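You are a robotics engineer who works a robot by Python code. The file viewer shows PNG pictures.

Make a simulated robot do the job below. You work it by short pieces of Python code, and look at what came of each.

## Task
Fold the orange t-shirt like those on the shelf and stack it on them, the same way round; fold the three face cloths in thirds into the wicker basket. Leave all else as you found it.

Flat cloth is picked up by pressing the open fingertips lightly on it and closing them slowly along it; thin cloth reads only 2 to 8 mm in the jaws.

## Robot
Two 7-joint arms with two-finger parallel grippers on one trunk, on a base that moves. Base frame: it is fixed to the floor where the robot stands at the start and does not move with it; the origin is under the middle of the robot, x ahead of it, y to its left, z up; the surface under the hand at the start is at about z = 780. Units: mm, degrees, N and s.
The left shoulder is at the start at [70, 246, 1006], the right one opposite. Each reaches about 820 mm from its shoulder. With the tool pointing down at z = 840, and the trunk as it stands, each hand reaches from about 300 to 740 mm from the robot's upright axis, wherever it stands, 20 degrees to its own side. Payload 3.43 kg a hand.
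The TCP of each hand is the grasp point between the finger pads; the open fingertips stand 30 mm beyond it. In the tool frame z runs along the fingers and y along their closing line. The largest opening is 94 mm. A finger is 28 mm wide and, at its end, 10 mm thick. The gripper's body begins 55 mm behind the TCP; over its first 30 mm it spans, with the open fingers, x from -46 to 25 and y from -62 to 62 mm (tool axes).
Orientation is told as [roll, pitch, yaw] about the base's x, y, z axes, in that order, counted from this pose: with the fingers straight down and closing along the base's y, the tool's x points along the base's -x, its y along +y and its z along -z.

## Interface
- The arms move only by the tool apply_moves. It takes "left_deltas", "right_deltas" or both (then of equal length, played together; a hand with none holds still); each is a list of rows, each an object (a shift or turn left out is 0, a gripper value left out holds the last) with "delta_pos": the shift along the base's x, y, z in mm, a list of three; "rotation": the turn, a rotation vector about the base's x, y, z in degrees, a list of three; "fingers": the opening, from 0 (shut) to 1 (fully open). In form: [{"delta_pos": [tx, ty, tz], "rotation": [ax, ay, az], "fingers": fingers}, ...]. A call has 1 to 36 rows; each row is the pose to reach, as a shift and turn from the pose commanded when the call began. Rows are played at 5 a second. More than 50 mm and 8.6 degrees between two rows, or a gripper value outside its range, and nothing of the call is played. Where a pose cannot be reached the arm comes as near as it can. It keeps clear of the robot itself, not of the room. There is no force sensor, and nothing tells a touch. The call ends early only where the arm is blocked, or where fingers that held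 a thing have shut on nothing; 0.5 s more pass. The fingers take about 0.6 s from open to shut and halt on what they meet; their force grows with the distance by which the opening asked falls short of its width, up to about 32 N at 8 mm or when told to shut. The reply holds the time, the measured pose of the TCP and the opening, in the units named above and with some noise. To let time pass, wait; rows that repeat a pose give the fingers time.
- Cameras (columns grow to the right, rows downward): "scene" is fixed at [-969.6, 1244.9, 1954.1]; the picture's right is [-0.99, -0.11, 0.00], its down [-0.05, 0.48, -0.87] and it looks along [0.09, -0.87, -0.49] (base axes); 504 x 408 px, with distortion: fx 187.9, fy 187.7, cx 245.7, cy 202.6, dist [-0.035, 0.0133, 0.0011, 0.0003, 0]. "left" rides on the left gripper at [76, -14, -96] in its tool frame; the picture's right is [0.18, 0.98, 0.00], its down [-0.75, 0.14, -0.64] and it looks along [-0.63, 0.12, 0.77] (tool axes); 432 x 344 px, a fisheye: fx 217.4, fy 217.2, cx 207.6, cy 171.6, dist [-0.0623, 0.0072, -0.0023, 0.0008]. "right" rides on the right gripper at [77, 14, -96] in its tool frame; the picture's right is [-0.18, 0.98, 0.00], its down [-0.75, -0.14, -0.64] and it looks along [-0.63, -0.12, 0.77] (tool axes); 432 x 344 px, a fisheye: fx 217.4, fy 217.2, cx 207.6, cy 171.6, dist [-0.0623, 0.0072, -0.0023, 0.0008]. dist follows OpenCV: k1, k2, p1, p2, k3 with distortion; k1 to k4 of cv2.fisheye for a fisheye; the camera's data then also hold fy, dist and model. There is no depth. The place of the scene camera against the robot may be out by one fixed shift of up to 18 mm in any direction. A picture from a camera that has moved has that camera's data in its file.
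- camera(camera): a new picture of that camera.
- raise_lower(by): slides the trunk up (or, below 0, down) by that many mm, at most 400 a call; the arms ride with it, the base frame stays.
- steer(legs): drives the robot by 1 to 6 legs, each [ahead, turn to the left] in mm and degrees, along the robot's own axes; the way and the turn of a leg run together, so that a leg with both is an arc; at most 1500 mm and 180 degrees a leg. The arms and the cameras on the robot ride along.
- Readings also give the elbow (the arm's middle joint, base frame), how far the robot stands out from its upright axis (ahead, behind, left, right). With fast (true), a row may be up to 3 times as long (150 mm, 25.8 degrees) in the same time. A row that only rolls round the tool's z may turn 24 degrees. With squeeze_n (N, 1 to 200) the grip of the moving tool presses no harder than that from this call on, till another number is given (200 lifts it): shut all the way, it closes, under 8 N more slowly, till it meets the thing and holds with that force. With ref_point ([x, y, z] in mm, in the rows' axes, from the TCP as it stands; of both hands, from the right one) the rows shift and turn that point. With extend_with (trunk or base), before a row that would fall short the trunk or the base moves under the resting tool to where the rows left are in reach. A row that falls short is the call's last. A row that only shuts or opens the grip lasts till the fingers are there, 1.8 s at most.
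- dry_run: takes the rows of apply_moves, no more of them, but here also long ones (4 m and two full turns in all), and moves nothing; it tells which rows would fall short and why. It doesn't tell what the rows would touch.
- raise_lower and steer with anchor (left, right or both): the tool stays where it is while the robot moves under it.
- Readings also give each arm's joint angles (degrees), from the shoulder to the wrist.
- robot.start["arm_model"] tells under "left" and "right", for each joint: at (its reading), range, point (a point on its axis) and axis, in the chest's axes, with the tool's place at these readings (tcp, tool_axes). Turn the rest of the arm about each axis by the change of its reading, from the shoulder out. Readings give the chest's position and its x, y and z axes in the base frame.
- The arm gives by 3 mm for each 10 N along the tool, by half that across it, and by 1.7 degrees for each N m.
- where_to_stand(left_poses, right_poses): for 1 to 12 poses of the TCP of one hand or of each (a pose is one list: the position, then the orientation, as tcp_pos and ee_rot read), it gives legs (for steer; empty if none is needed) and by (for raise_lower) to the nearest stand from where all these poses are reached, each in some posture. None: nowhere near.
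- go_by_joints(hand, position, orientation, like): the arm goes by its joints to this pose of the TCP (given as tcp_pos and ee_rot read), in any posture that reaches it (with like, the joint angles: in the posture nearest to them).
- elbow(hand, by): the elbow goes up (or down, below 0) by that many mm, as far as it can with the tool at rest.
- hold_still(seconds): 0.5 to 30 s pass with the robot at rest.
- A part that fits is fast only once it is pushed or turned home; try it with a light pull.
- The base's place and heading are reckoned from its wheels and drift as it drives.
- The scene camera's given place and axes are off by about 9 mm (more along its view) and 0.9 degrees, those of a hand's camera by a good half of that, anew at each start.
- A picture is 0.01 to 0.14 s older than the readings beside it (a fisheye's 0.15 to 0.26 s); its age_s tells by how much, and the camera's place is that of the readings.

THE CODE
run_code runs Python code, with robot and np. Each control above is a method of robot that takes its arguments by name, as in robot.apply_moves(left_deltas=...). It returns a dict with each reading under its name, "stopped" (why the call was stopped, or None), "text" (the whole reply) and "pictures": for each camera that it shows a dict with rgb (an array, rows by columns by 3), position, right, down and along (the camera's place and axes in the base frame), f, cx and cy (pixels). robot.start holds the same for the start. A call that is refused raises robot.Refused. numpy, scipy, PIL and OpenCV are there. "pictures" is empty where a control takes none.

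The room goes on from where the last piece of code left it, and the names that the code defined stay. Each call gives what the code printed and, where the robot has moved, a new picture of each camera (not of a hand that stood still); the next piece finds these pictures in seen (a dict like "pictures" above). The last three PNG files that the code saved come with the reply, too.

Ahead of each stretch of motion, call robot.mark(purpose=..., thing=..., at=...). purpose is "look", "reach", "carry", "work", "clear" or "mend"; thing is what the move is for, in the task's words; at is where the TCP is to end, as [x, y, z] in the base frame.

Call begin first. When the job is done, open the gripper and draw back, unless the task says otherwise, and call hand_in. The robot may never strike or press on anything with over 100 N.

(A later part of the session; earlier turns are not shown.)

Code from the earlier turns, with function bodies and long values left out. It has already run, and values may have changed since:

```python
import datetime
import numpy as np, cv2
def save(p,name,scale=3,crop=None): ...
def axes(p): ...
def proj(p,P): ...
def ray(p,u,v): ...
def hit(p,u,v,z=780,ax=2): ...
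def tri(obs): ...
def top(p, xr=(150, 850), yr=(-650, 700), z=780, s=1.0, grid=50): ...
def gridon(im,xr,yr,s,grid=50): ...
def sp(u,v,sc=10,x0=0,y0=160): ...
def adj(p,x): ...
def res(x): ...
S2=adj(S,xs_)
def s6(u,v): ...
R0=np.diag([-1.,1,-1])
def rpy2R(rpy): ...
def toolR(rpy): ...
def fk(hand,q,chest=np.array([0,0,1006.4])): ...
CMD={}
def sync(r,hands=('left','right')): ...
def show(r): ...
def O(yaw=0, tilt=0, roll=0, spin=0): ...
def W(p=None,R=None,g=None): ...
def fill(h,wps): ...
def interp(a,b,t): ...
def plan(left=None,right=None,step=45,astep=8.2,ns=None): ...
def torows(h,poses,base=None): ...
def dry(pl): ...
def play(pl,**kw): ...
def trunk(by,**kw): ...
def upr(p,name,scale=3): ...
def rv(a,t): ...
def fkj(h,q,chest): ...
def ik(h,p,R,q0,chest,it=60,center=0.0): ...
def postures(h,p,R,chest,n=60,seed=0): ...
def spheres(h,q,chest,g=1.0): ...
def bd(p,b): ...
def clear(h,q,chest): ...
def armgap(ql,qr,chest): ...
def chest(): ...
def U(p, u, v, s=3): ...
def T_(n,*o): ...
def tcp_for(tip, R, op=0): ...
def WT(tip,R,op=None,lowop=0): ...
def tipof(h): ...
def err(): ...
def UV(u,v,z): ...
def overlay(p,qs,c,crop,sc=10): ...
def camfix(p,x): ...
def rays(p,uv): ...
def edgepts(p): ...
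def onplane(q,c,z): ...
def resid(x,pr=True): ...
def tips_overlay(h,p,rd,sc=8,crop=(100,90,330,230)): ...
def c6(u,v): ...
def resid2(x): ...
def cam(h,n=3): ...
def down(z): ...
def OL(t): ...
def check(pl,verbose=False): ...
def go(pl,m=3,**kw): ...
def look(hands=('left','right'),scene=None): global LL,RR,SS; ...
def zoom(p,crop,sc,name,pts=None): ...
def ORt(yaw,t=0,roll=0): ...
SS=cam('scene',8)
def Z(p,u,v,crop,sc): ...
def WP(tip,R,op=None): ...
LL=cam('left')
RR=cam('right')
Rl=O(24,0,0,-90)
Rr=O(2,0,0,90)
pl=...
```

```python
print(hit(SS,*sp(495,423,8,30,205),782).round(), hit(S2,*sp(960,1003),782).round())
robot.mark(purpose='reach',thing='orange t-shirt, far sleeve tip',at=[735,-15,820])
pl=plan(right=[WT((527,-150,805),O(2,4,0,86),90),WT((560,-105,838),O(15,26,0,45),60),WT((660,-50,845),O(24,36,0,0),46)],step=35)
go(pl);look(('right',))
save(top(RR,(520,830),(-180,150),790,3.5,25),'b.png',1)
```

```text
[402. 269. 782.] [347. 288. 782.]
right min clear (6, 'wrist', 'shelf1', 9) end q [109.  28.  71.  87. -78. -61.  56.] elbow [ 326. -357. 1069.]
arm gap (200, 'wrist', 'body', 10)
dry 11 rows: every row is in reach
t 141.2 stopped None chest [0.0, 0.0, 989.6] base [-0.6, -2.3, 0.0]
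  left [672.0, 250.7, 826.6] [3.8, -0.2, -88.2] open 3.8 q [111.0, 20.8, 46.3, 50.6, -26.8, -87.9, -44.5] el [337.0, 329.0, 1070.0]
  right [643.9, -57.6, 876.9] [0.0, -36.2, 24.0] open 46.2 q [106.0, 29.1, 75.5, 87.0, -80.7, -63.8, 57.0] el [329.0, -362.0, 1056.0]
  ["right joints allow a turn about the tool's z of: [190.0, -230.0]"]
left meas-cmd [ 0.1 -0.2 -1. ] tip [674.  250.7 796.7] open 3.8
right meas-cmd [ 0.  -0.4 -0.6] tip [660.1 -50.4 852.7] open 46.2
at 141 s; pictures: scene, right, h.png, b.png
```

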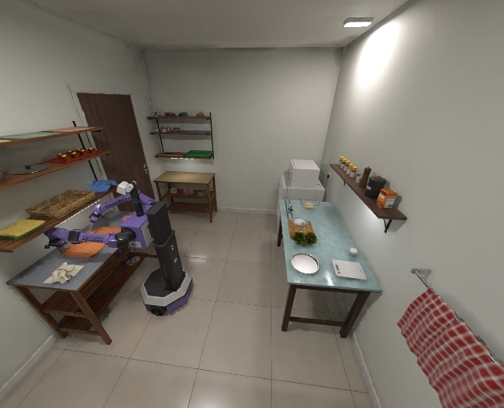

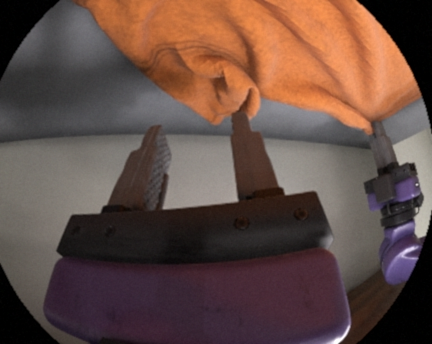

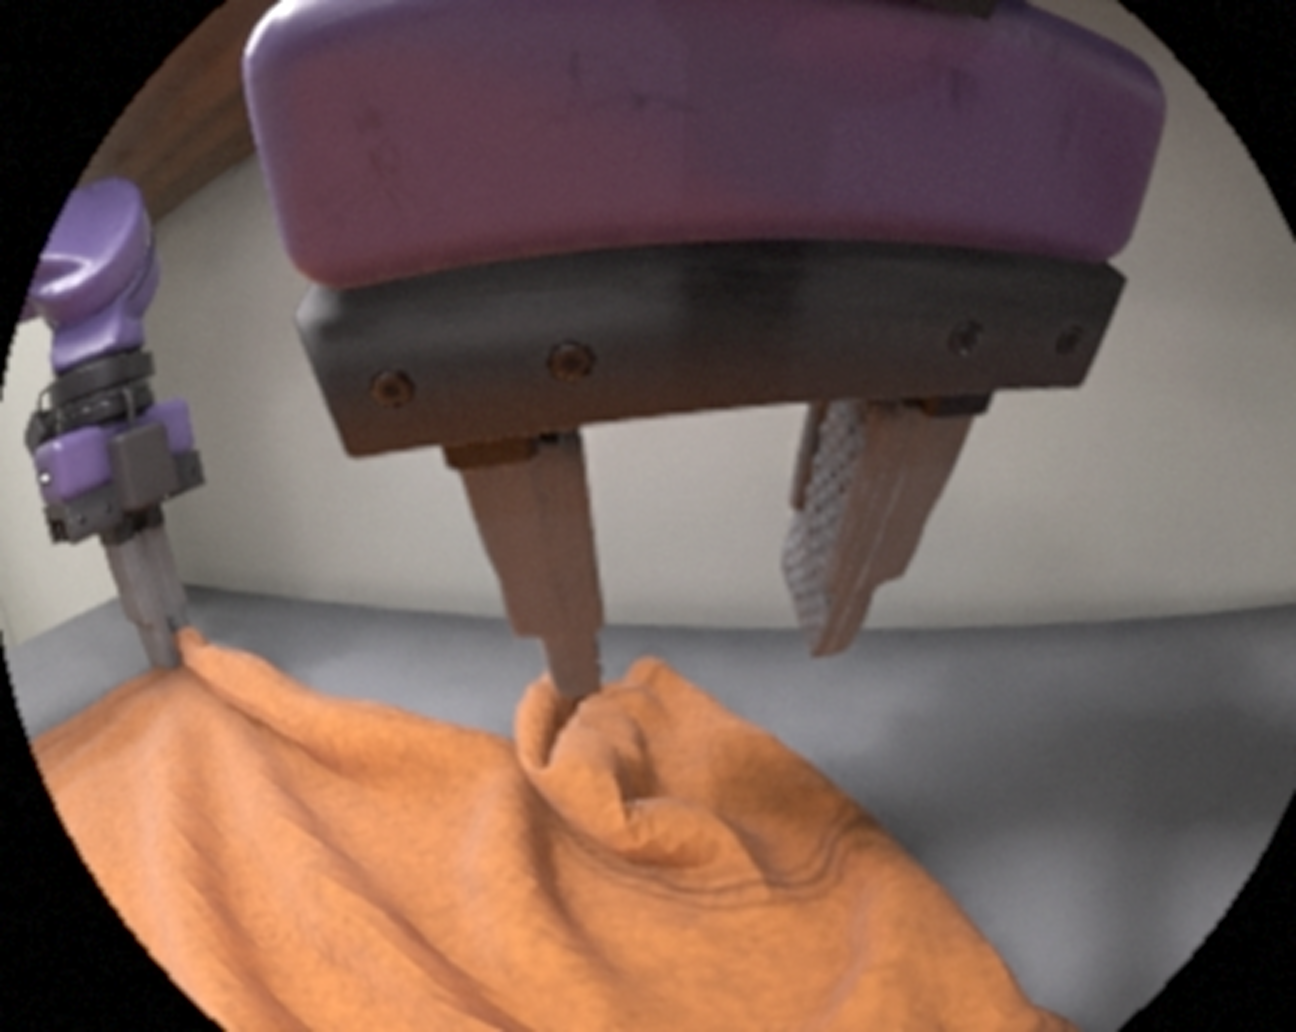

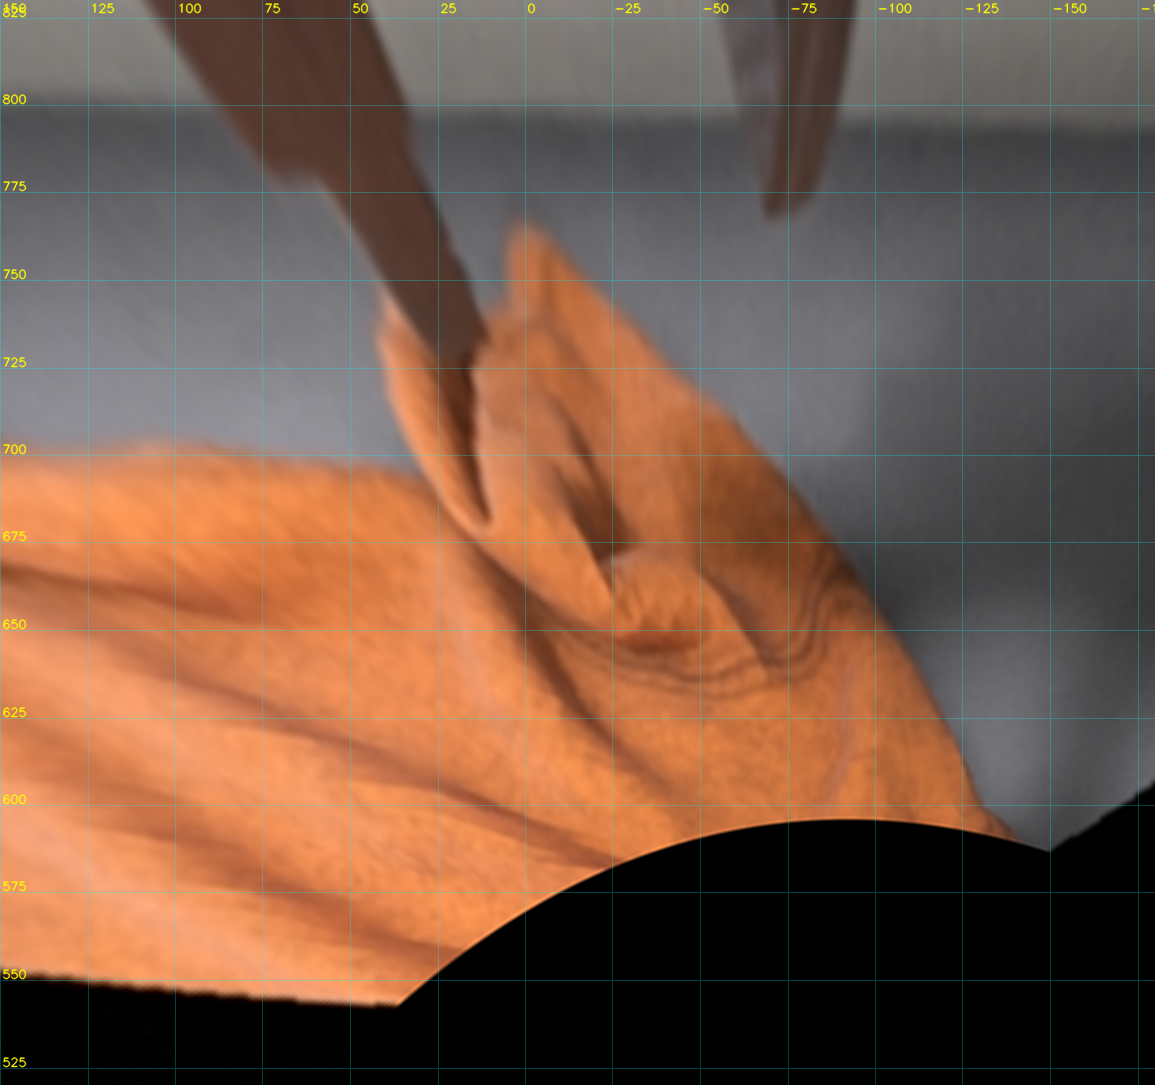

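```python
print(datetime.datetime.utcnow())
Rprev=RR
Rs=O(44,33)
robot.mark(purpose='reach',thing='orange t-shirt, far hem corner and far sleeve tip',at=[728,-22,814])
pl=plan(left=[WT((678,252,790),O(0,4,0,-90)),WT((690,252,792),O(0,6,0,-90),34),WT((690,252,812),O(0,12,0,-90),36)],right=[WT((700,-32,830),O(36,35),38),WT((725,-20,818),O(42,34),34),WT((736,-14,808),Rs,34)],ns=[0,3,2])
go(pl);look()
save(np.hstack([top(LL,(560,790),(150,330),786,3,25),top(RR,(560,790),(-120,80),790,3,25)]),'b.png',1)
```

```text
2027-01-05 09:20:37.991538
left min clear (2, 'fore', 'shelf1', 6) end q [115.  24.  45.  58. -34. -78. -47.] elbow [ 326.  343. 1087.]
right min clear (15, 'wrist', 'shelf1', 0) end q [ 94.  10.  82.  45. -59. -65.   7.] elbow [ 360. -266. 1007.]
arm gap (182, 'body', 'body', 6)
dry 7 rows: every row is in reach
Traceback (most recent call last):
  File "code59", line 7, in <module>
    go(pl);look()
    ~~^^^^
  File "code26", line 18, in go
    if c<m or not d: raise RuntimeError('not played: clearance %s, dry %s'%(c,d))
                     ^^^^^^^^^^^^^^^^^^^^^^^^^^^^^^^^^^^^^^^^^^^^^^^^^^^^^^^^^^^^
RuntimeError: not played: clearance 2, dry True
at 141 s; pictures: scene
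```

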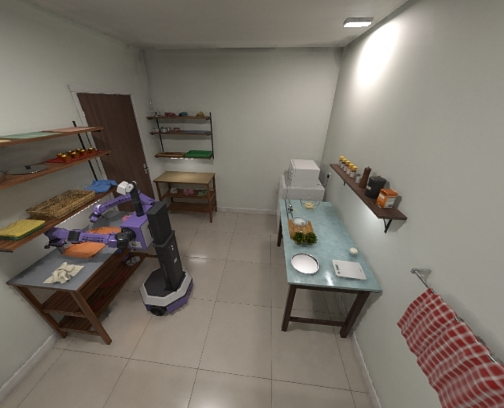

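```python
pl=plan(left=[WT((678,252,790),O(0,4,0,-90)),WT((692,252,792),O(0,6,0,-90),36),WT((692,252,804),O(0,10,0,-90),38)],right=[WT((700,-32,830),O(36,35),38),WT((725,-20,818),O(42,34),34),WT((736,-14,808),Rs,34)],ns=[0,3,2])
go(pl);look()
save(np.hstack([top(LL,(560,790),(150,330),786,3,25),top(RR,(560,790),(-120,80),790,3,25)]),'b.png',1)
```

```text
left min clear (7, 'fore', 'shelf1', 6) end q [113.  22.  46.  53. -32. -81. -48.] elbow [ 333.  335. 1077.]
right min clear (15, 'wrist', 'shelf1', 0) end q [ 94.  10.  82.  45. -59. -65.   7.] elbow [ 360. -266. 1007.]
arm gap (182, 'body', 'body', 6)
dry 7 rows: every row is in reach
t 143.3 stopped None chest [0.2, 0.0, 989.6] base [-0.6, -2.3, 0.0]
  left [687.2, 251.9, 834.3] [9.7, -0.1, -90.0] open 39.2 q [112.5, 21.7, 45.7, 52.7, -31.3, -80.6, -47.8] el [334.0, 334.0, 1076.0]
  right [724.3, -25.6, 839.7] [-0.1, -33.1, 44.0] open 35.4 q [93.1, 10.1, 85.0, 45.8, -61.4, -65.9, 7.9] el [360.0, -268.0, 1003.0]
  ["left joints allow a turn about the tool's z of: [130.0, -250.0]", "right joints allow a turn about the tool's z of: [170.0, -180.0]"]
left meas-cmd [ 0.4 -0.1 -1. ] tip [692.3 251.8 804.7] open 39.2
right meas-cmd [ 0.1 -0.2 -1.1] tip [736.1 -14.3 814.6] open 35.4
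at 143 s; pictures: scene, right, left, h.png, b.png
```

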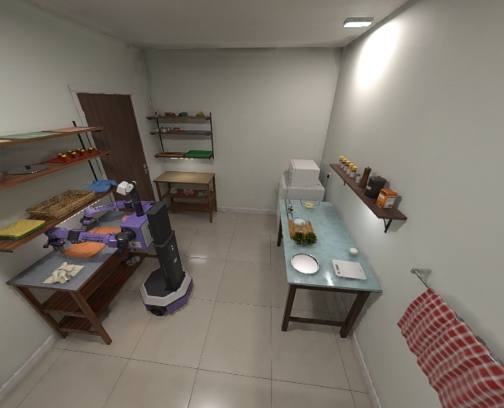

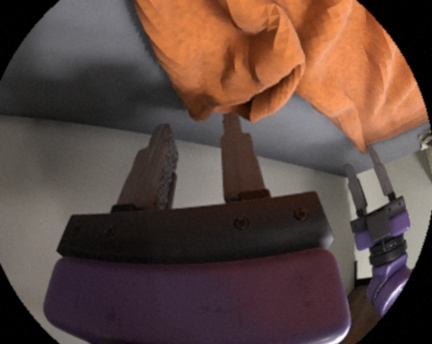

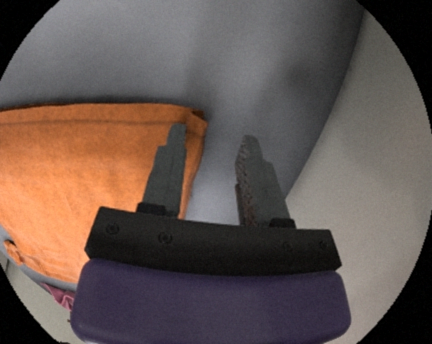

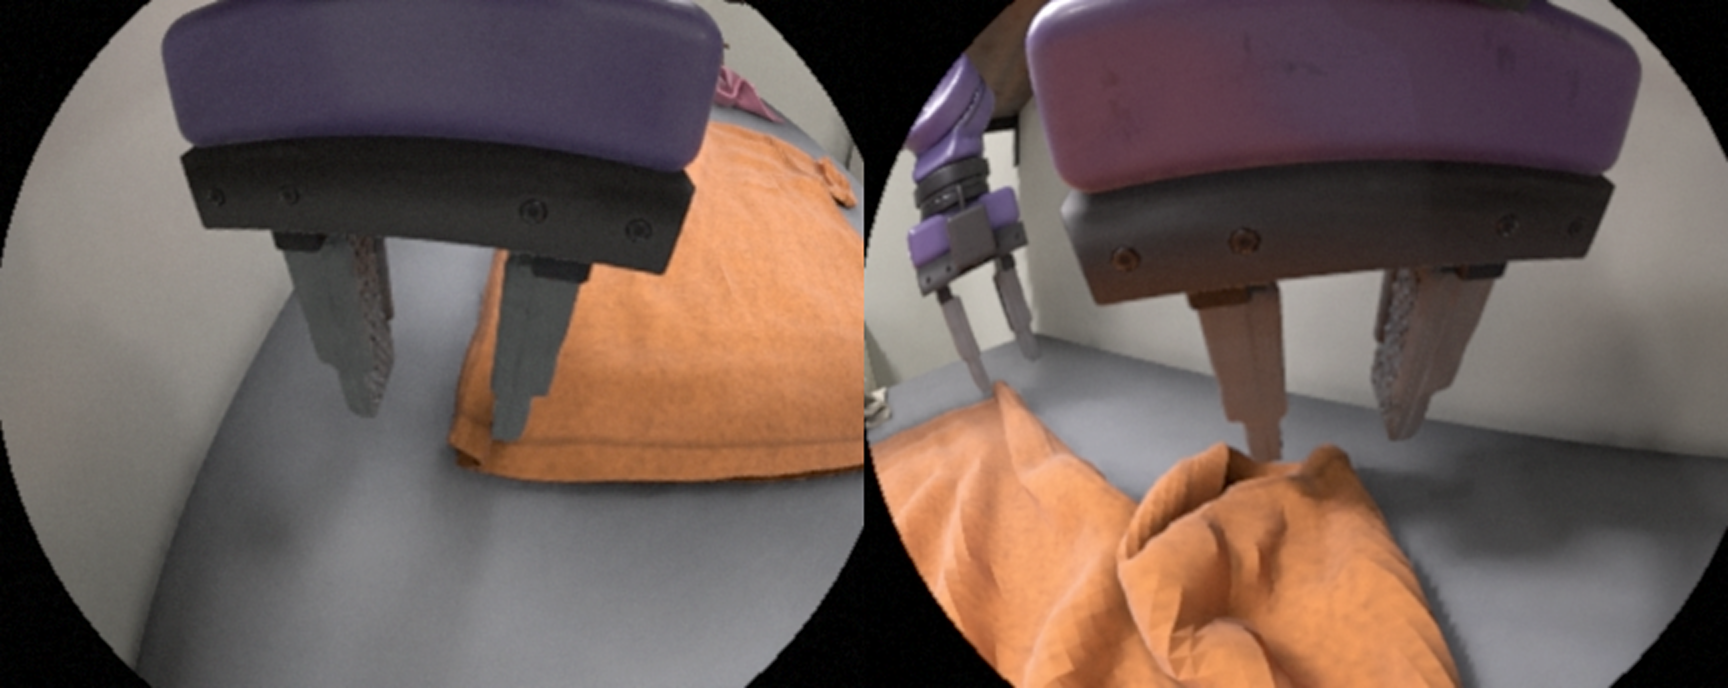

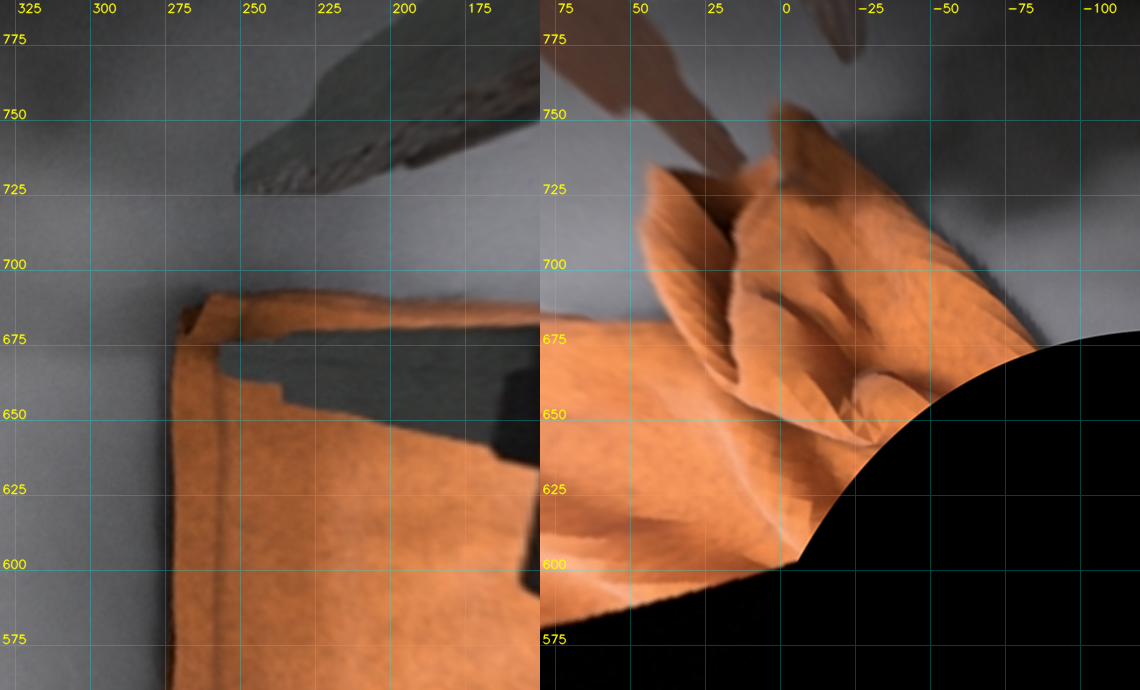

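```python
robot.mark(purpose='work',thing='orange t-shirt, pinch the far hem corner and far sleeve tip',at=[716,-11,812])
Rl=O(0,4,0,-90)
pl=plan(left=[WT((686,252,796),O(0,7,0,-90),32),WT((685,252,789),Rl,30),WT((684,252,789),Rl,6),W(g=0)],
        right=[WT((738,-10,786),Rs,34),WT((738,-10,780.3),Rs,34),WT((728,0,780.3),Rs,6),W(g=0)],ns=[2,2,6,1])
go(pl);look()
```

```text
left min clear (9, 'fore', 'shelf1', 0) end q [108.  19.  47.  45. -26. -89. -48.] elbow [ 343.  319. 1059.]
right min clear (39, 'body', 'wall', 1) end q [ 94.   9.  76.  48. -58. -59.   8.] elbow [ 360. -263. 1005.]
arm gap (167, 'body', 'body', 9)
dry 11 rows: every row is in reach
t 146.4 stopped None chest [-0.2, -0.1, 990.5] base [-0.6, -2.3, 0.0]
  left [681.5, 251.0, 819.0] [3.7, 0.1, -90.0] open 2.4 q [108.2, 18.3, 45.9, 44.9, -25.1, -88.7, -48.3] el [344.0, 317.0, 1059.0]
  right [716.7, -12.6, 814.6] [-0.3, -33.4, 44.1] open 2.4 q [90.6, 10.1, 84.9, 48.3, -65.5, -62.6, 9.7] el [360.0, -268.0, 991.0]
  ["left joints allow a turn about the tool's z of: [130.0, -240.0]", "right joints allow a turn about the tool's z of: [170.0, -180.0]"]
left meas-cmd [-0.4 -1.  -0.6] tip [683.4 251.1 789.1] open 2.4
right meas-cmd [ 0.5 -1.2  1.5] tip [728.7  -1.2 789.6] open 2.4
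at 147 s; pictures: scene, right, left, h.png
```

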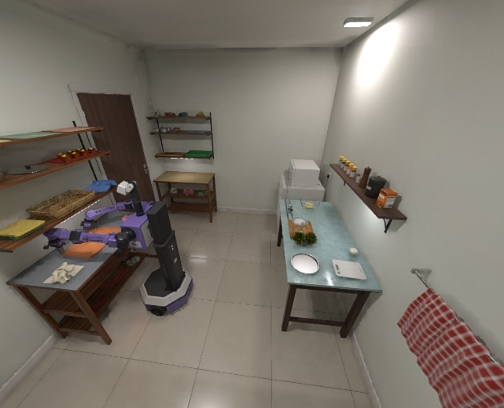

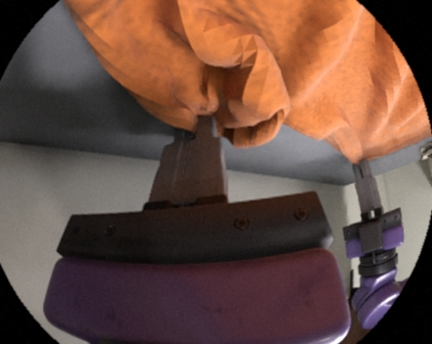

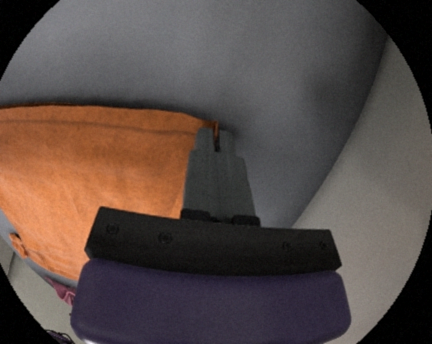

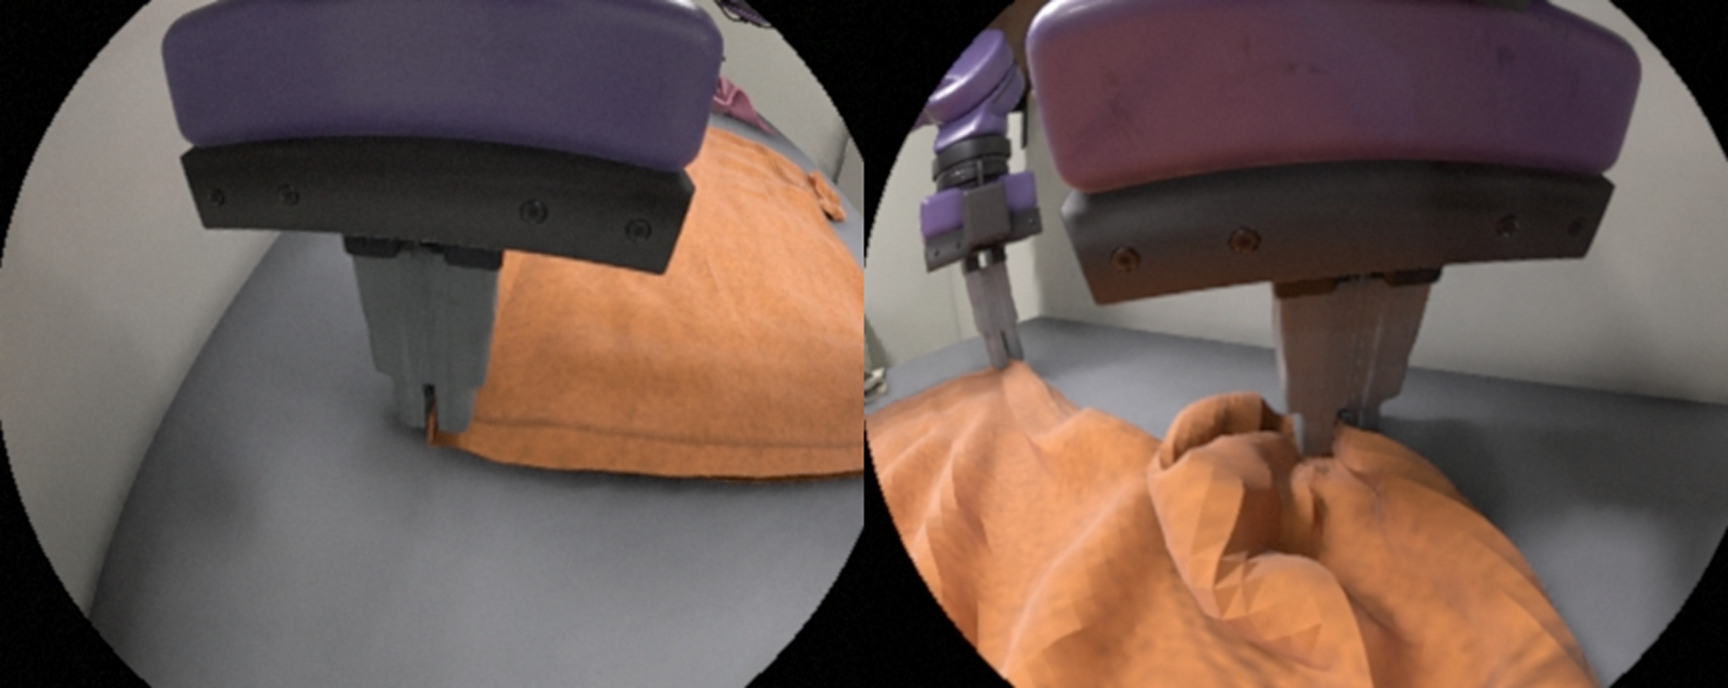

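```python
def OL0(t): return O(0,t,0,-90)
robot.mark(purpose='work',thing='orange t-shirt, fold the far side in',at=[515,-55,845])
pl=plan(left=[WT((685,252,796),OL0(10)),WT((664,253,816),OL0(24)),WT((628,253,834),OL0(38)),WT((606,253,824),OL0(44)),WT((590,253,806),OL0(48))],
        right=[WT((748,-44,803),O(30,38)),WT((700,-56,850),O(22,46,0,25)),WT((628,-57,884),O(15,44,0,70)),WT((572,-56,856),O(12,34,0,108)),WT((530,-55,820),O(10,36,0,138))],step=30)
go(pl);look(scene=(30,205,130,290))
save(np.vstack([top(LL,(400,700),(-190,330),790,2.5,25),top(RR,(400,700),(-190,330),790,2.5,25)]),'b.png',1)
```

```text
left min clear (7, 'fore', 'shelf1', 2) end q [ 130.   58.   40.  122. -118.  -56.    7.] elbow [ 213.  482. 1082.]
right min clear (7, 'wrist', 'shelf1', 7) end q [118.  34.  65. 118. -90. -73. -36.] elbow [ 301. -384. 1101.]
arm gap (184, 'wrist', 'body', 18)
dry 19 rows: every row is in reach
t 150.9 stopped None chest [0.2, 0.1, 990.3] base [-0.6, -2.3, 0.0]
  left [567.9, 252.6, 832.4] [47.7, 0.2, -90.3] open 2.4 q [142.2, 46.2, 24.4, 121.6, -120.3, -44.7, 15.6] el [219.0, 447.0, 1139.0]
  right [513.3, -58.7, 853.7] [-25.9, 25.7, 141.9] open 2.4 q [115.4, 34.7, 68.0, 118.1, -90.1, -75.8, -36.0] el [304.0, -389.0, 1089.0]
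  ["left joints allow a turn about the tool's z of: [250.0, -170.0]", "right joints allow a turn about the tool's z of: [200.0, -130.0]"]
left meas-cmd [ 0.2 -0.4 -1.1] tip [590.1 252.6 812.2] open 2.4
right meas-cmd [ 0.7 -0.6 -0.6] tip [530.6 -55.6 829.4] open 2.4
at 151 s; pictures: scene, right, left, h.png, s.png, b.png
```

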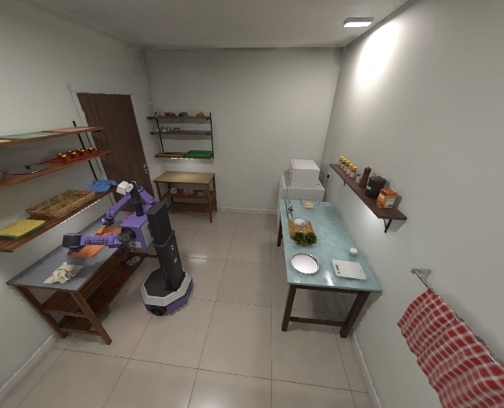

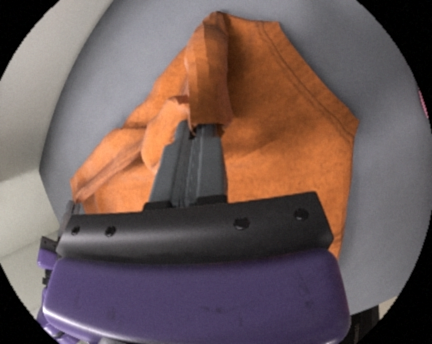

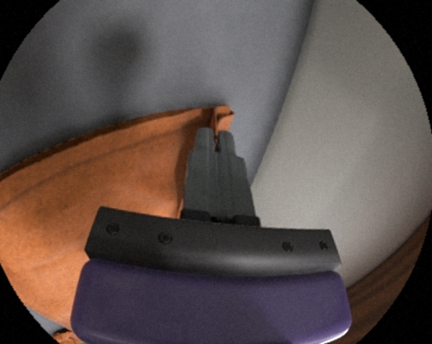

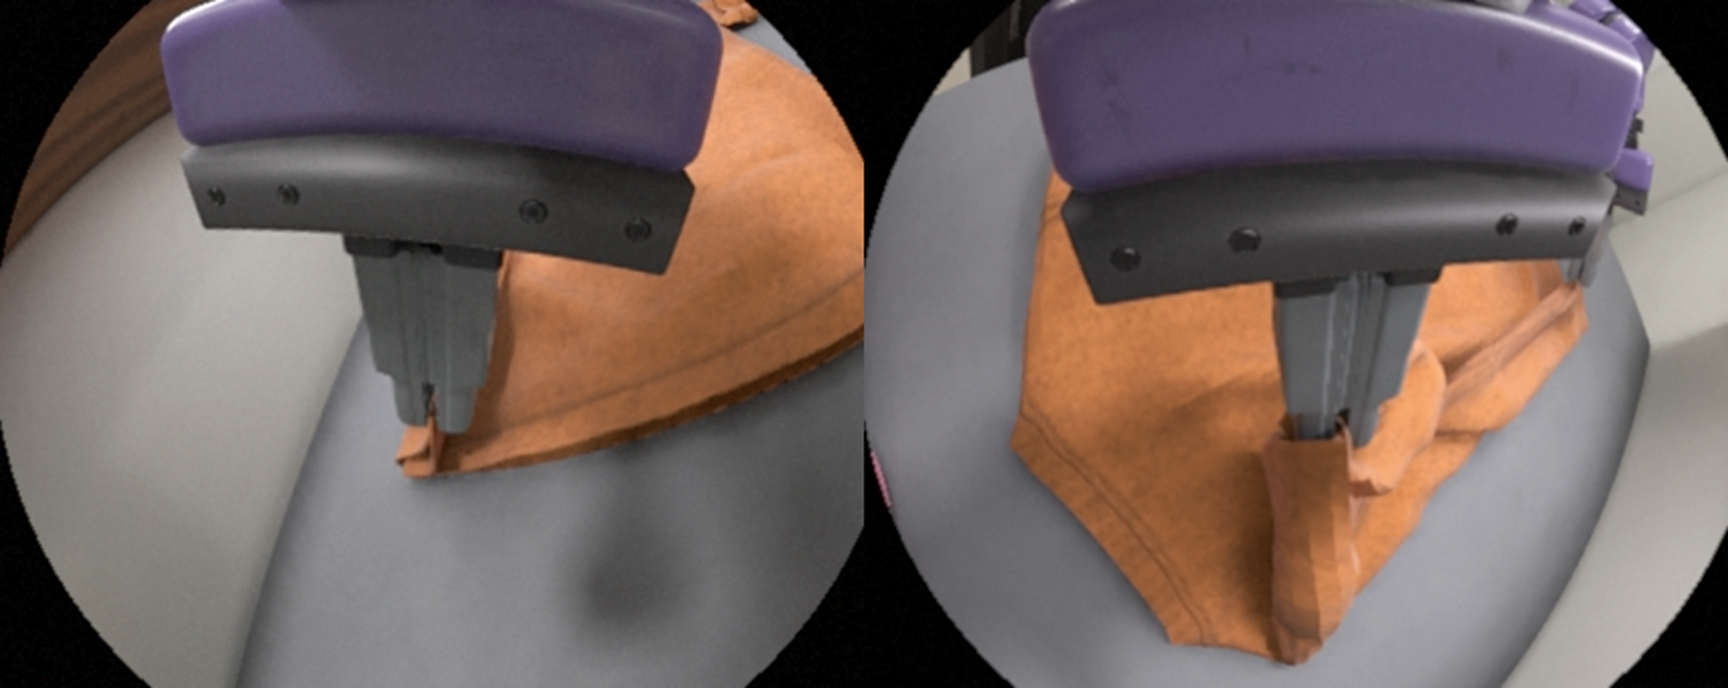

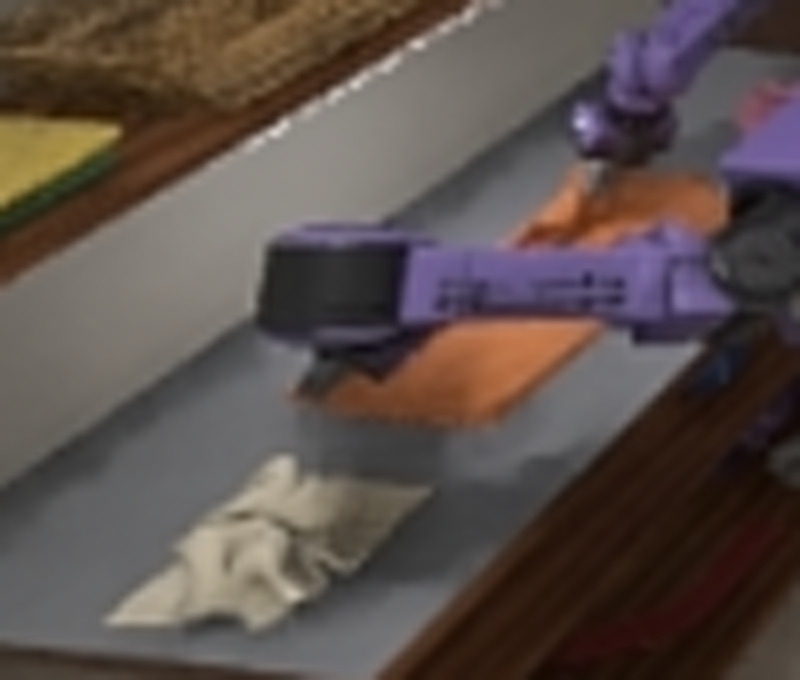

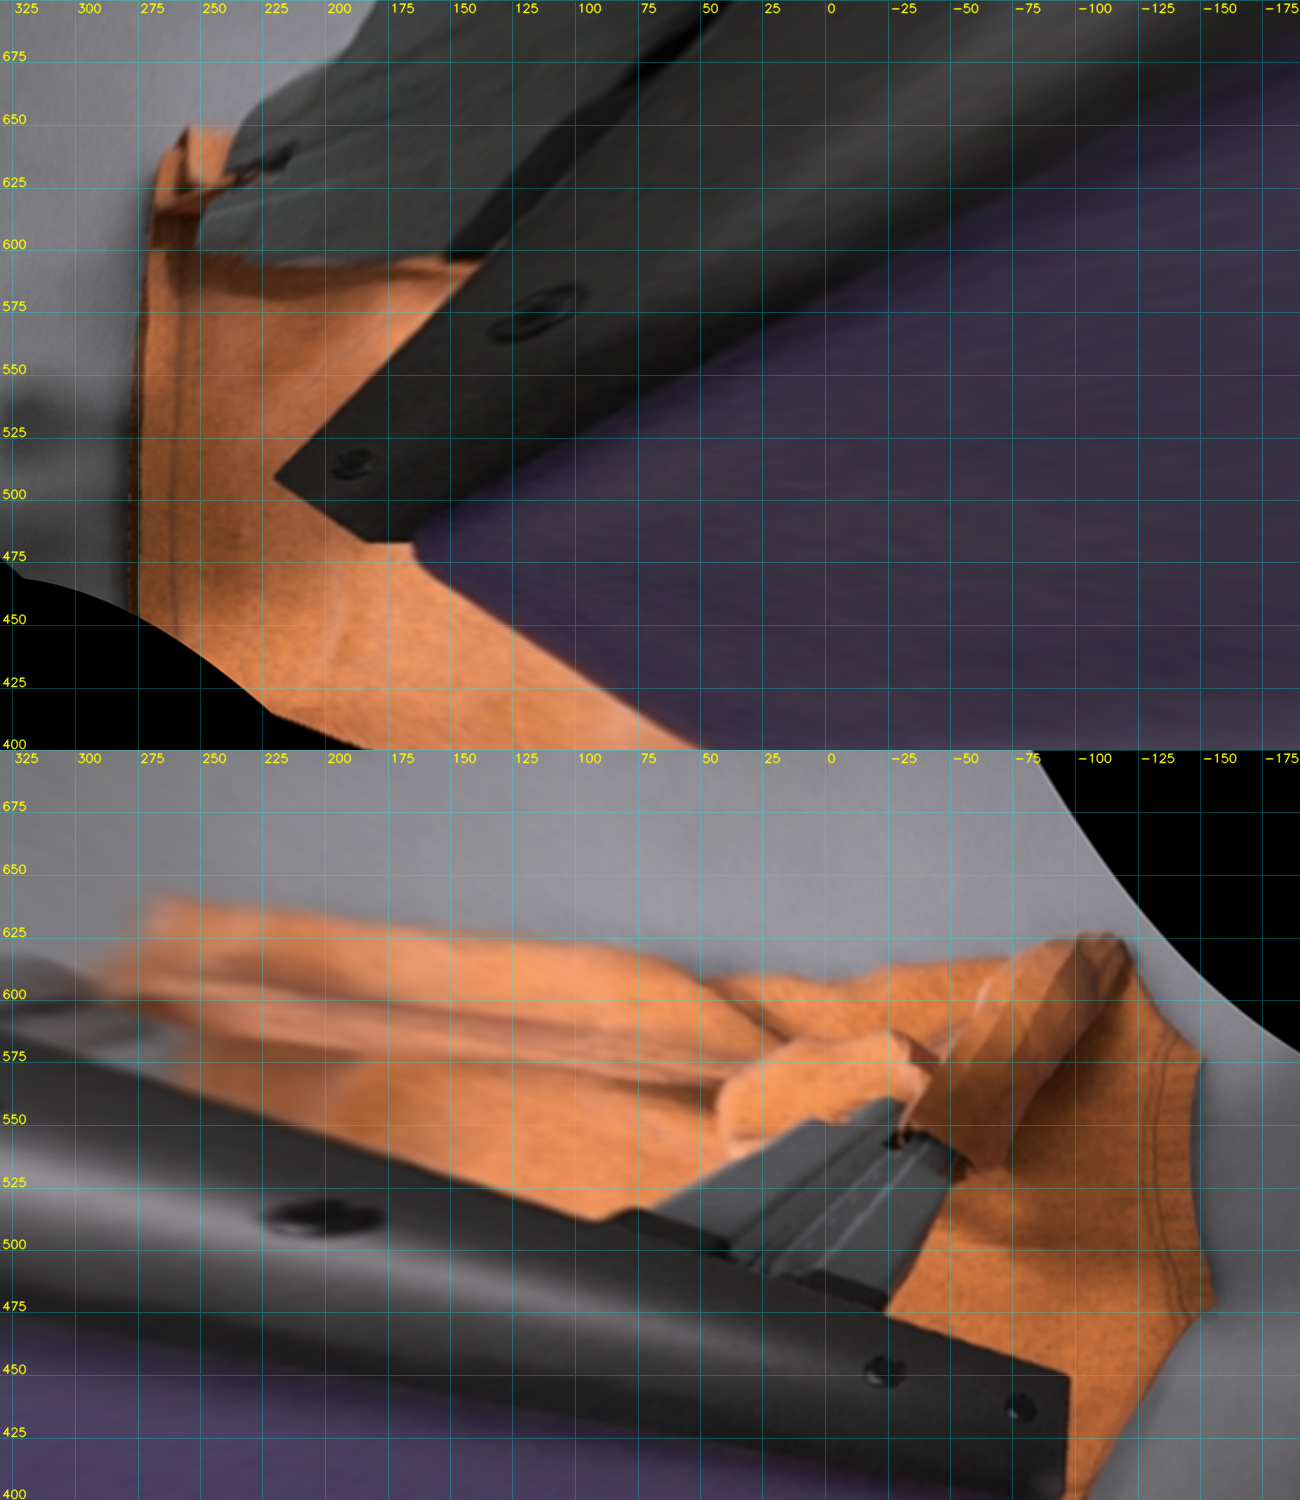

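```python
Rl=OL0(50);Rr=O(10,36,0,138)
pl=plan(left=[WT((573,258,799),Rl)],right=[WT((521,-59,801),Rr)],step=12)
go(pl)
robot.mark(purpose='clear',thing='orange t-shirt, far side folded',at=[400,-60,930])
zl=(Rl.as_matrix()@R0)[:,2];zr=(Rr.as_matrix()@R0)[:,2];a=CMD['left']['p'];b=CMD['right']['p']
pl=plan(left=[W(a+[0,0,4],g=20/94),W(a-28*zl+[0,0,6],OL0(46),24/94),W((480,255,875),OL0(22),50/94),W((430,255,925),OL0(0),70/94)],
        right=[W(b+[0,0,2],g=22/94),W(b-28*zr+[0,0,6],O(10,32,0,134),26/94),W((445,-65,895),O(5,16,0,110),50/94),W((400,-70,935),O(0,0,0,90),70/94)],ns=[2,2,0,0])
go(pl);look(scene=(30,205,130,290))
save(np.vstack([top(LL,(260,680),(-190,330),787,1.9,25),top(RR,(260,680),(-190,330),787,1.9,25)]),'b.png',1)
```

```text
left min clear (34, 'body', 'table', 1) end q [ 140.   55.   27.  126. -126.  -51.   17.] elbow [ 205.  476. 1108.]
right min clear (59, 'body', 'table', 1) end q [114.  35.  66. 121. -94. -75. -33.] elbow [ 305. -391. 1082.]
arm gap (189, 'wrist', 'body', 0)
dry 2 rows: every row is in reach
t 152.2 stopped None chest [0.1, -0.1, 990.3] base [-0.6, -2.3, 0.0]
  left [550.0, 257.2, 825.0] [49.4, -0.1, -90.3] open 2.4 q [142.7, 50.8, 23.1, 126.0, -126.7, -47.8, 19.6] el [208.0, 463.0, 1127.0]
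  right [503.9, -62.8, 834.4] [-26.0, 25.6, 141.8] open 2.4 q [114.4, 35.4, 66.0, 120.5, -93.8, -74.8, -33.4] el [304.0, -392.0, 1083.0]
  ["left joints allow a turn about the tool's z of: [250.0, -170.0]", "right joints allow a turn about the tool's z of: [200.0, -140.0]"]
left meas-cmd [-0.  -0.8 -0.9] tip [572.8 257.  805.5] open 2.4
right meas-cmd [ 0.3 -0.7 -0.9] tip [521.2 -59.7 810.1] open 2.4
left min clear (36, 'body', 'table', 0) end q [ 144.   59.   50.  116.  -30. -106.   -9.] elbow [ 184.  483. 1115.]
right min clear (60, 'body', 'table', 0) end q [133.  32.  69. 113. -26. -97.  10.] elbow [ 267. -376. 1161.]
arm gap (195, 'wrist', 'body', 0)
dry 12 rows: every row is in reach
t 155.3 stopped None chest [0.1, 0.1, 989.4] base [-0.6, -2.3, 0.0]
  left [429.9, 254.3, 924.7] [-0.2, -0.1, -90.1] open 70.5 q [164.7, 41.1, 23.3, 116.3, -21.4, -85.3, -29.4] el [156.0, 428.0, 1200.0]
  right [400.2, -70.5, 934.3] [-0.1, 0.0, 90.2] open 70.5 q [135.6, 31.3, 66.2, 112.6, -24.8, -95.1, 8.0] el [261.0, -373.0, 1168.0]
  ["left joints allow a turn about the tool's z of: [170.0, -210.0]", "right joints allow a turn about the tool's z of: [210.0, -240.0]"]
left meas-cmd [-0.1 -0.7 -0.3] tip [429.8 254.2 894.7] open 70.5
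right meas-cmd [ 0.2 -0.5 -0.7] tip [400.3 -70.5 904.3] open 70.5
at 155 s; pictures: scene, right, left, h.png, s.png, b.png
```

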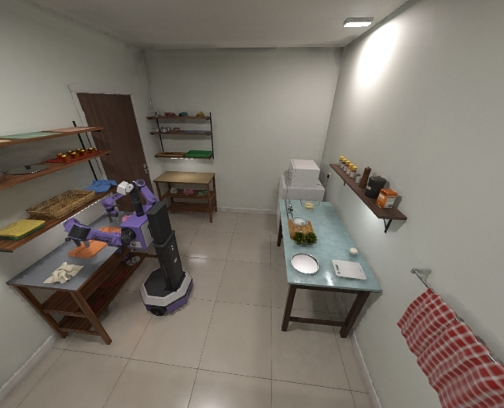

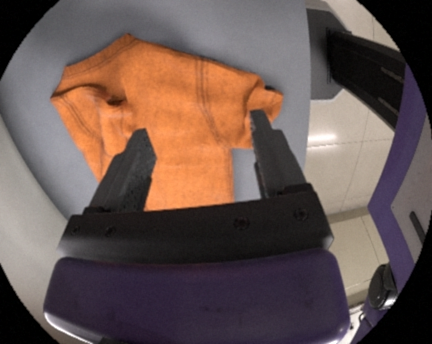

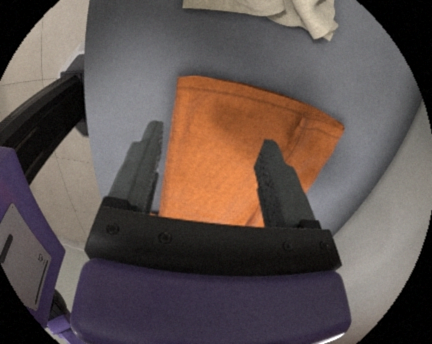

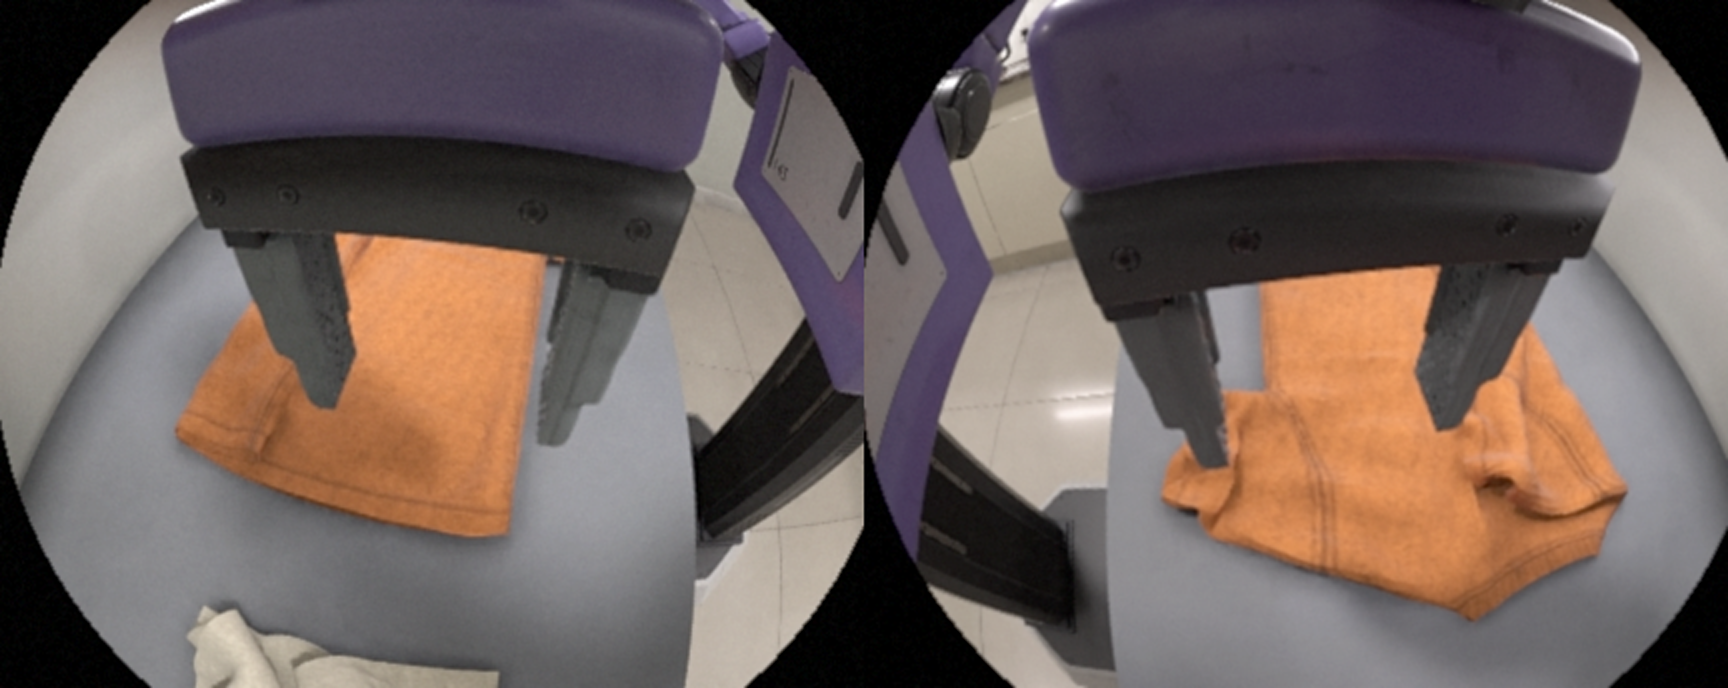

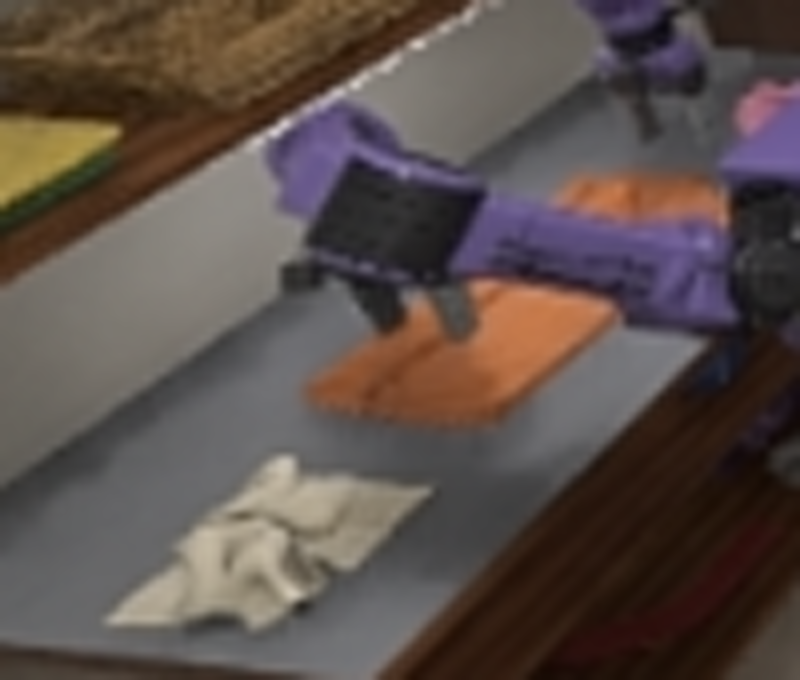

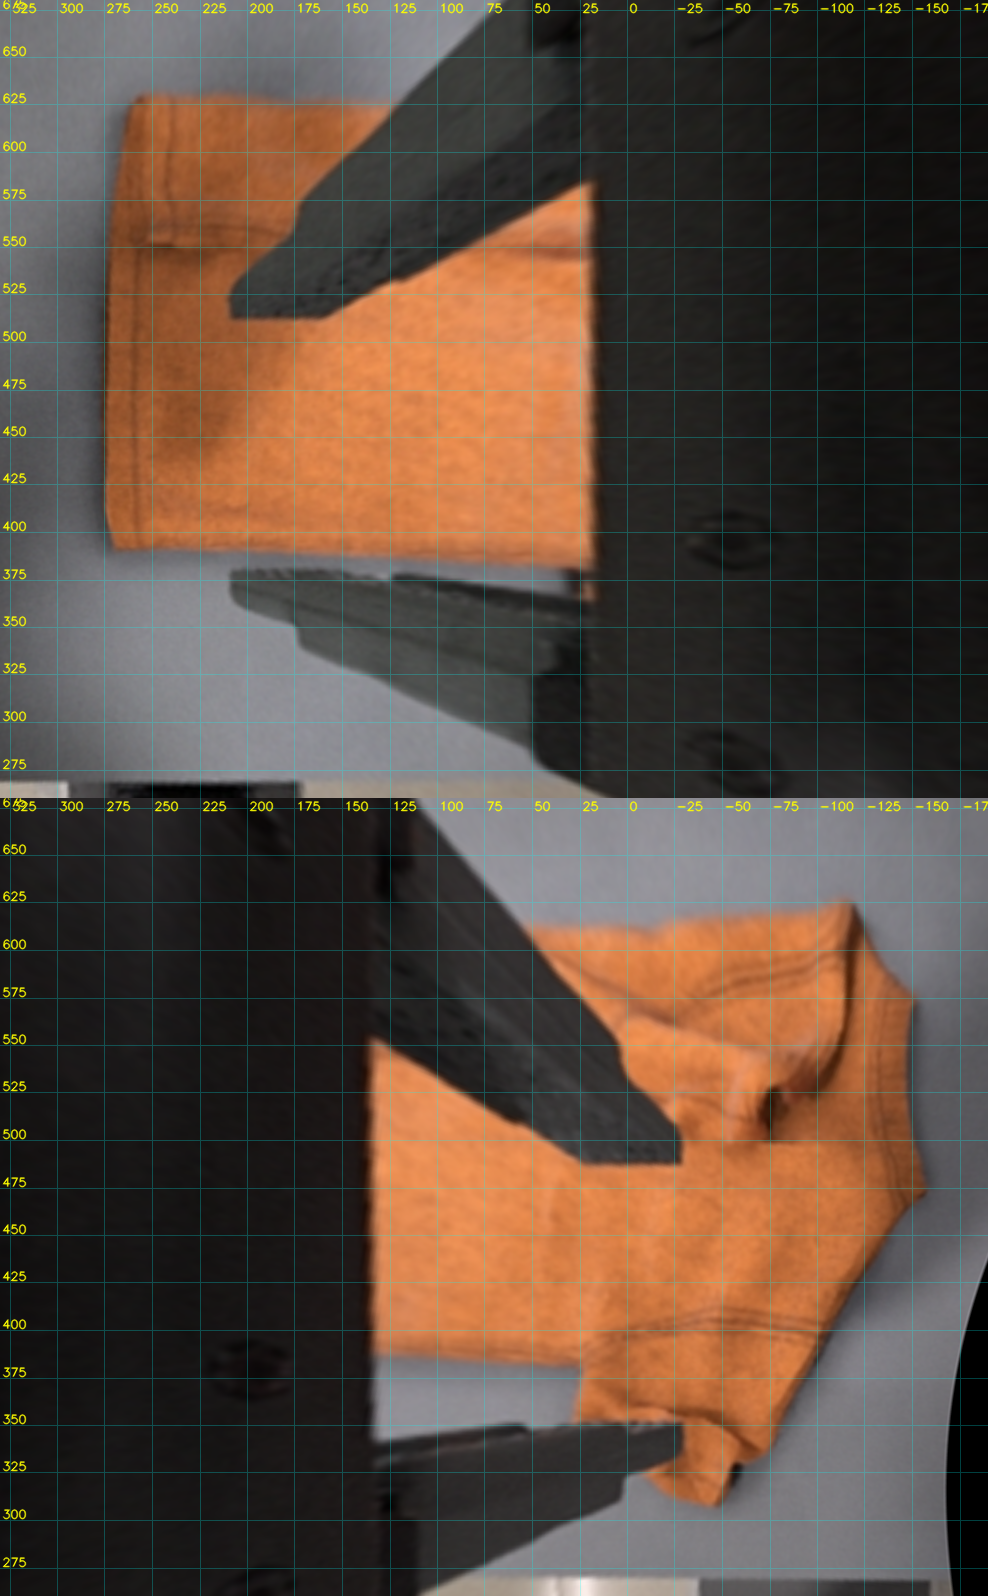

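```python
Rprev=RR
robot.mark(purpose='reach',thing='orange t-shirt, near hem corner and near sleeve',at=[320,-45,815])
pl=plan(left=[WT((405,250,800),O(-2,0,0,-90),34)],right=[WT((322,-48,835),O(-15,0,0,90),50)],step=35)
go(pl);look()
zoom(RR,(170,170,320,290),8,'a.png')
save(np.hstack([top(Rprev,(270,420),(-110,60),795,4,25),top(RR,(270,420),(-110,60),795,4,25)]),'b.png',1)
```

```text
left min clear (52, 'wrist', 'shelf1', 0) end q [151.  54.  28. 126. -44. -80. -20.] elbow [ 181.  472. 1137.]
right min clear (94, 'wrist', 'shelf1', 0) end q [134.  29.  66. 128. -36. -81.  34.] elbow [ 272. -361. 1165.]
arm gap (187, 'wrist', 'wrist', 3)
dry 4 rows: every row is in reach
t 156.7 stopped None chest [0.1, -0.1, 991.0] base [-0.6, -2.3, 0.0]
  left [405.2, 249.0, 829.3] [-0.4, 0.0, -92.1] open 33.5 q [157.1, 43.6, 19.6, 126.2, -39.1, -69.3, -28.3] el [180.0, 439.0, 1180.0]
  right [322.2, -48.8, 864.0] [0.2, 0.0, 75.2] open 50.5 q [137.2, 27.1, 62.6, 128.6, -34.7, -76.9, 30.0] el [263.0, -355.0, 1180.0]
  ["left joints allow a turn about the tool's z of: [160.0, -250.0]", "right joints allow a turn about the tool's z of: [180.0, -260.0]"]
left meas-cmd [ 0.2 -1.  -0.7] tip [405.  249.  799.3] open 33.5
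right meas-cmd [ 0.2 -0.8 -1. ] tip [322.1 -48.8 834. ] open 50.5
at 157 s; pictures: scene, right, left, h.png, a.png, b.png
```

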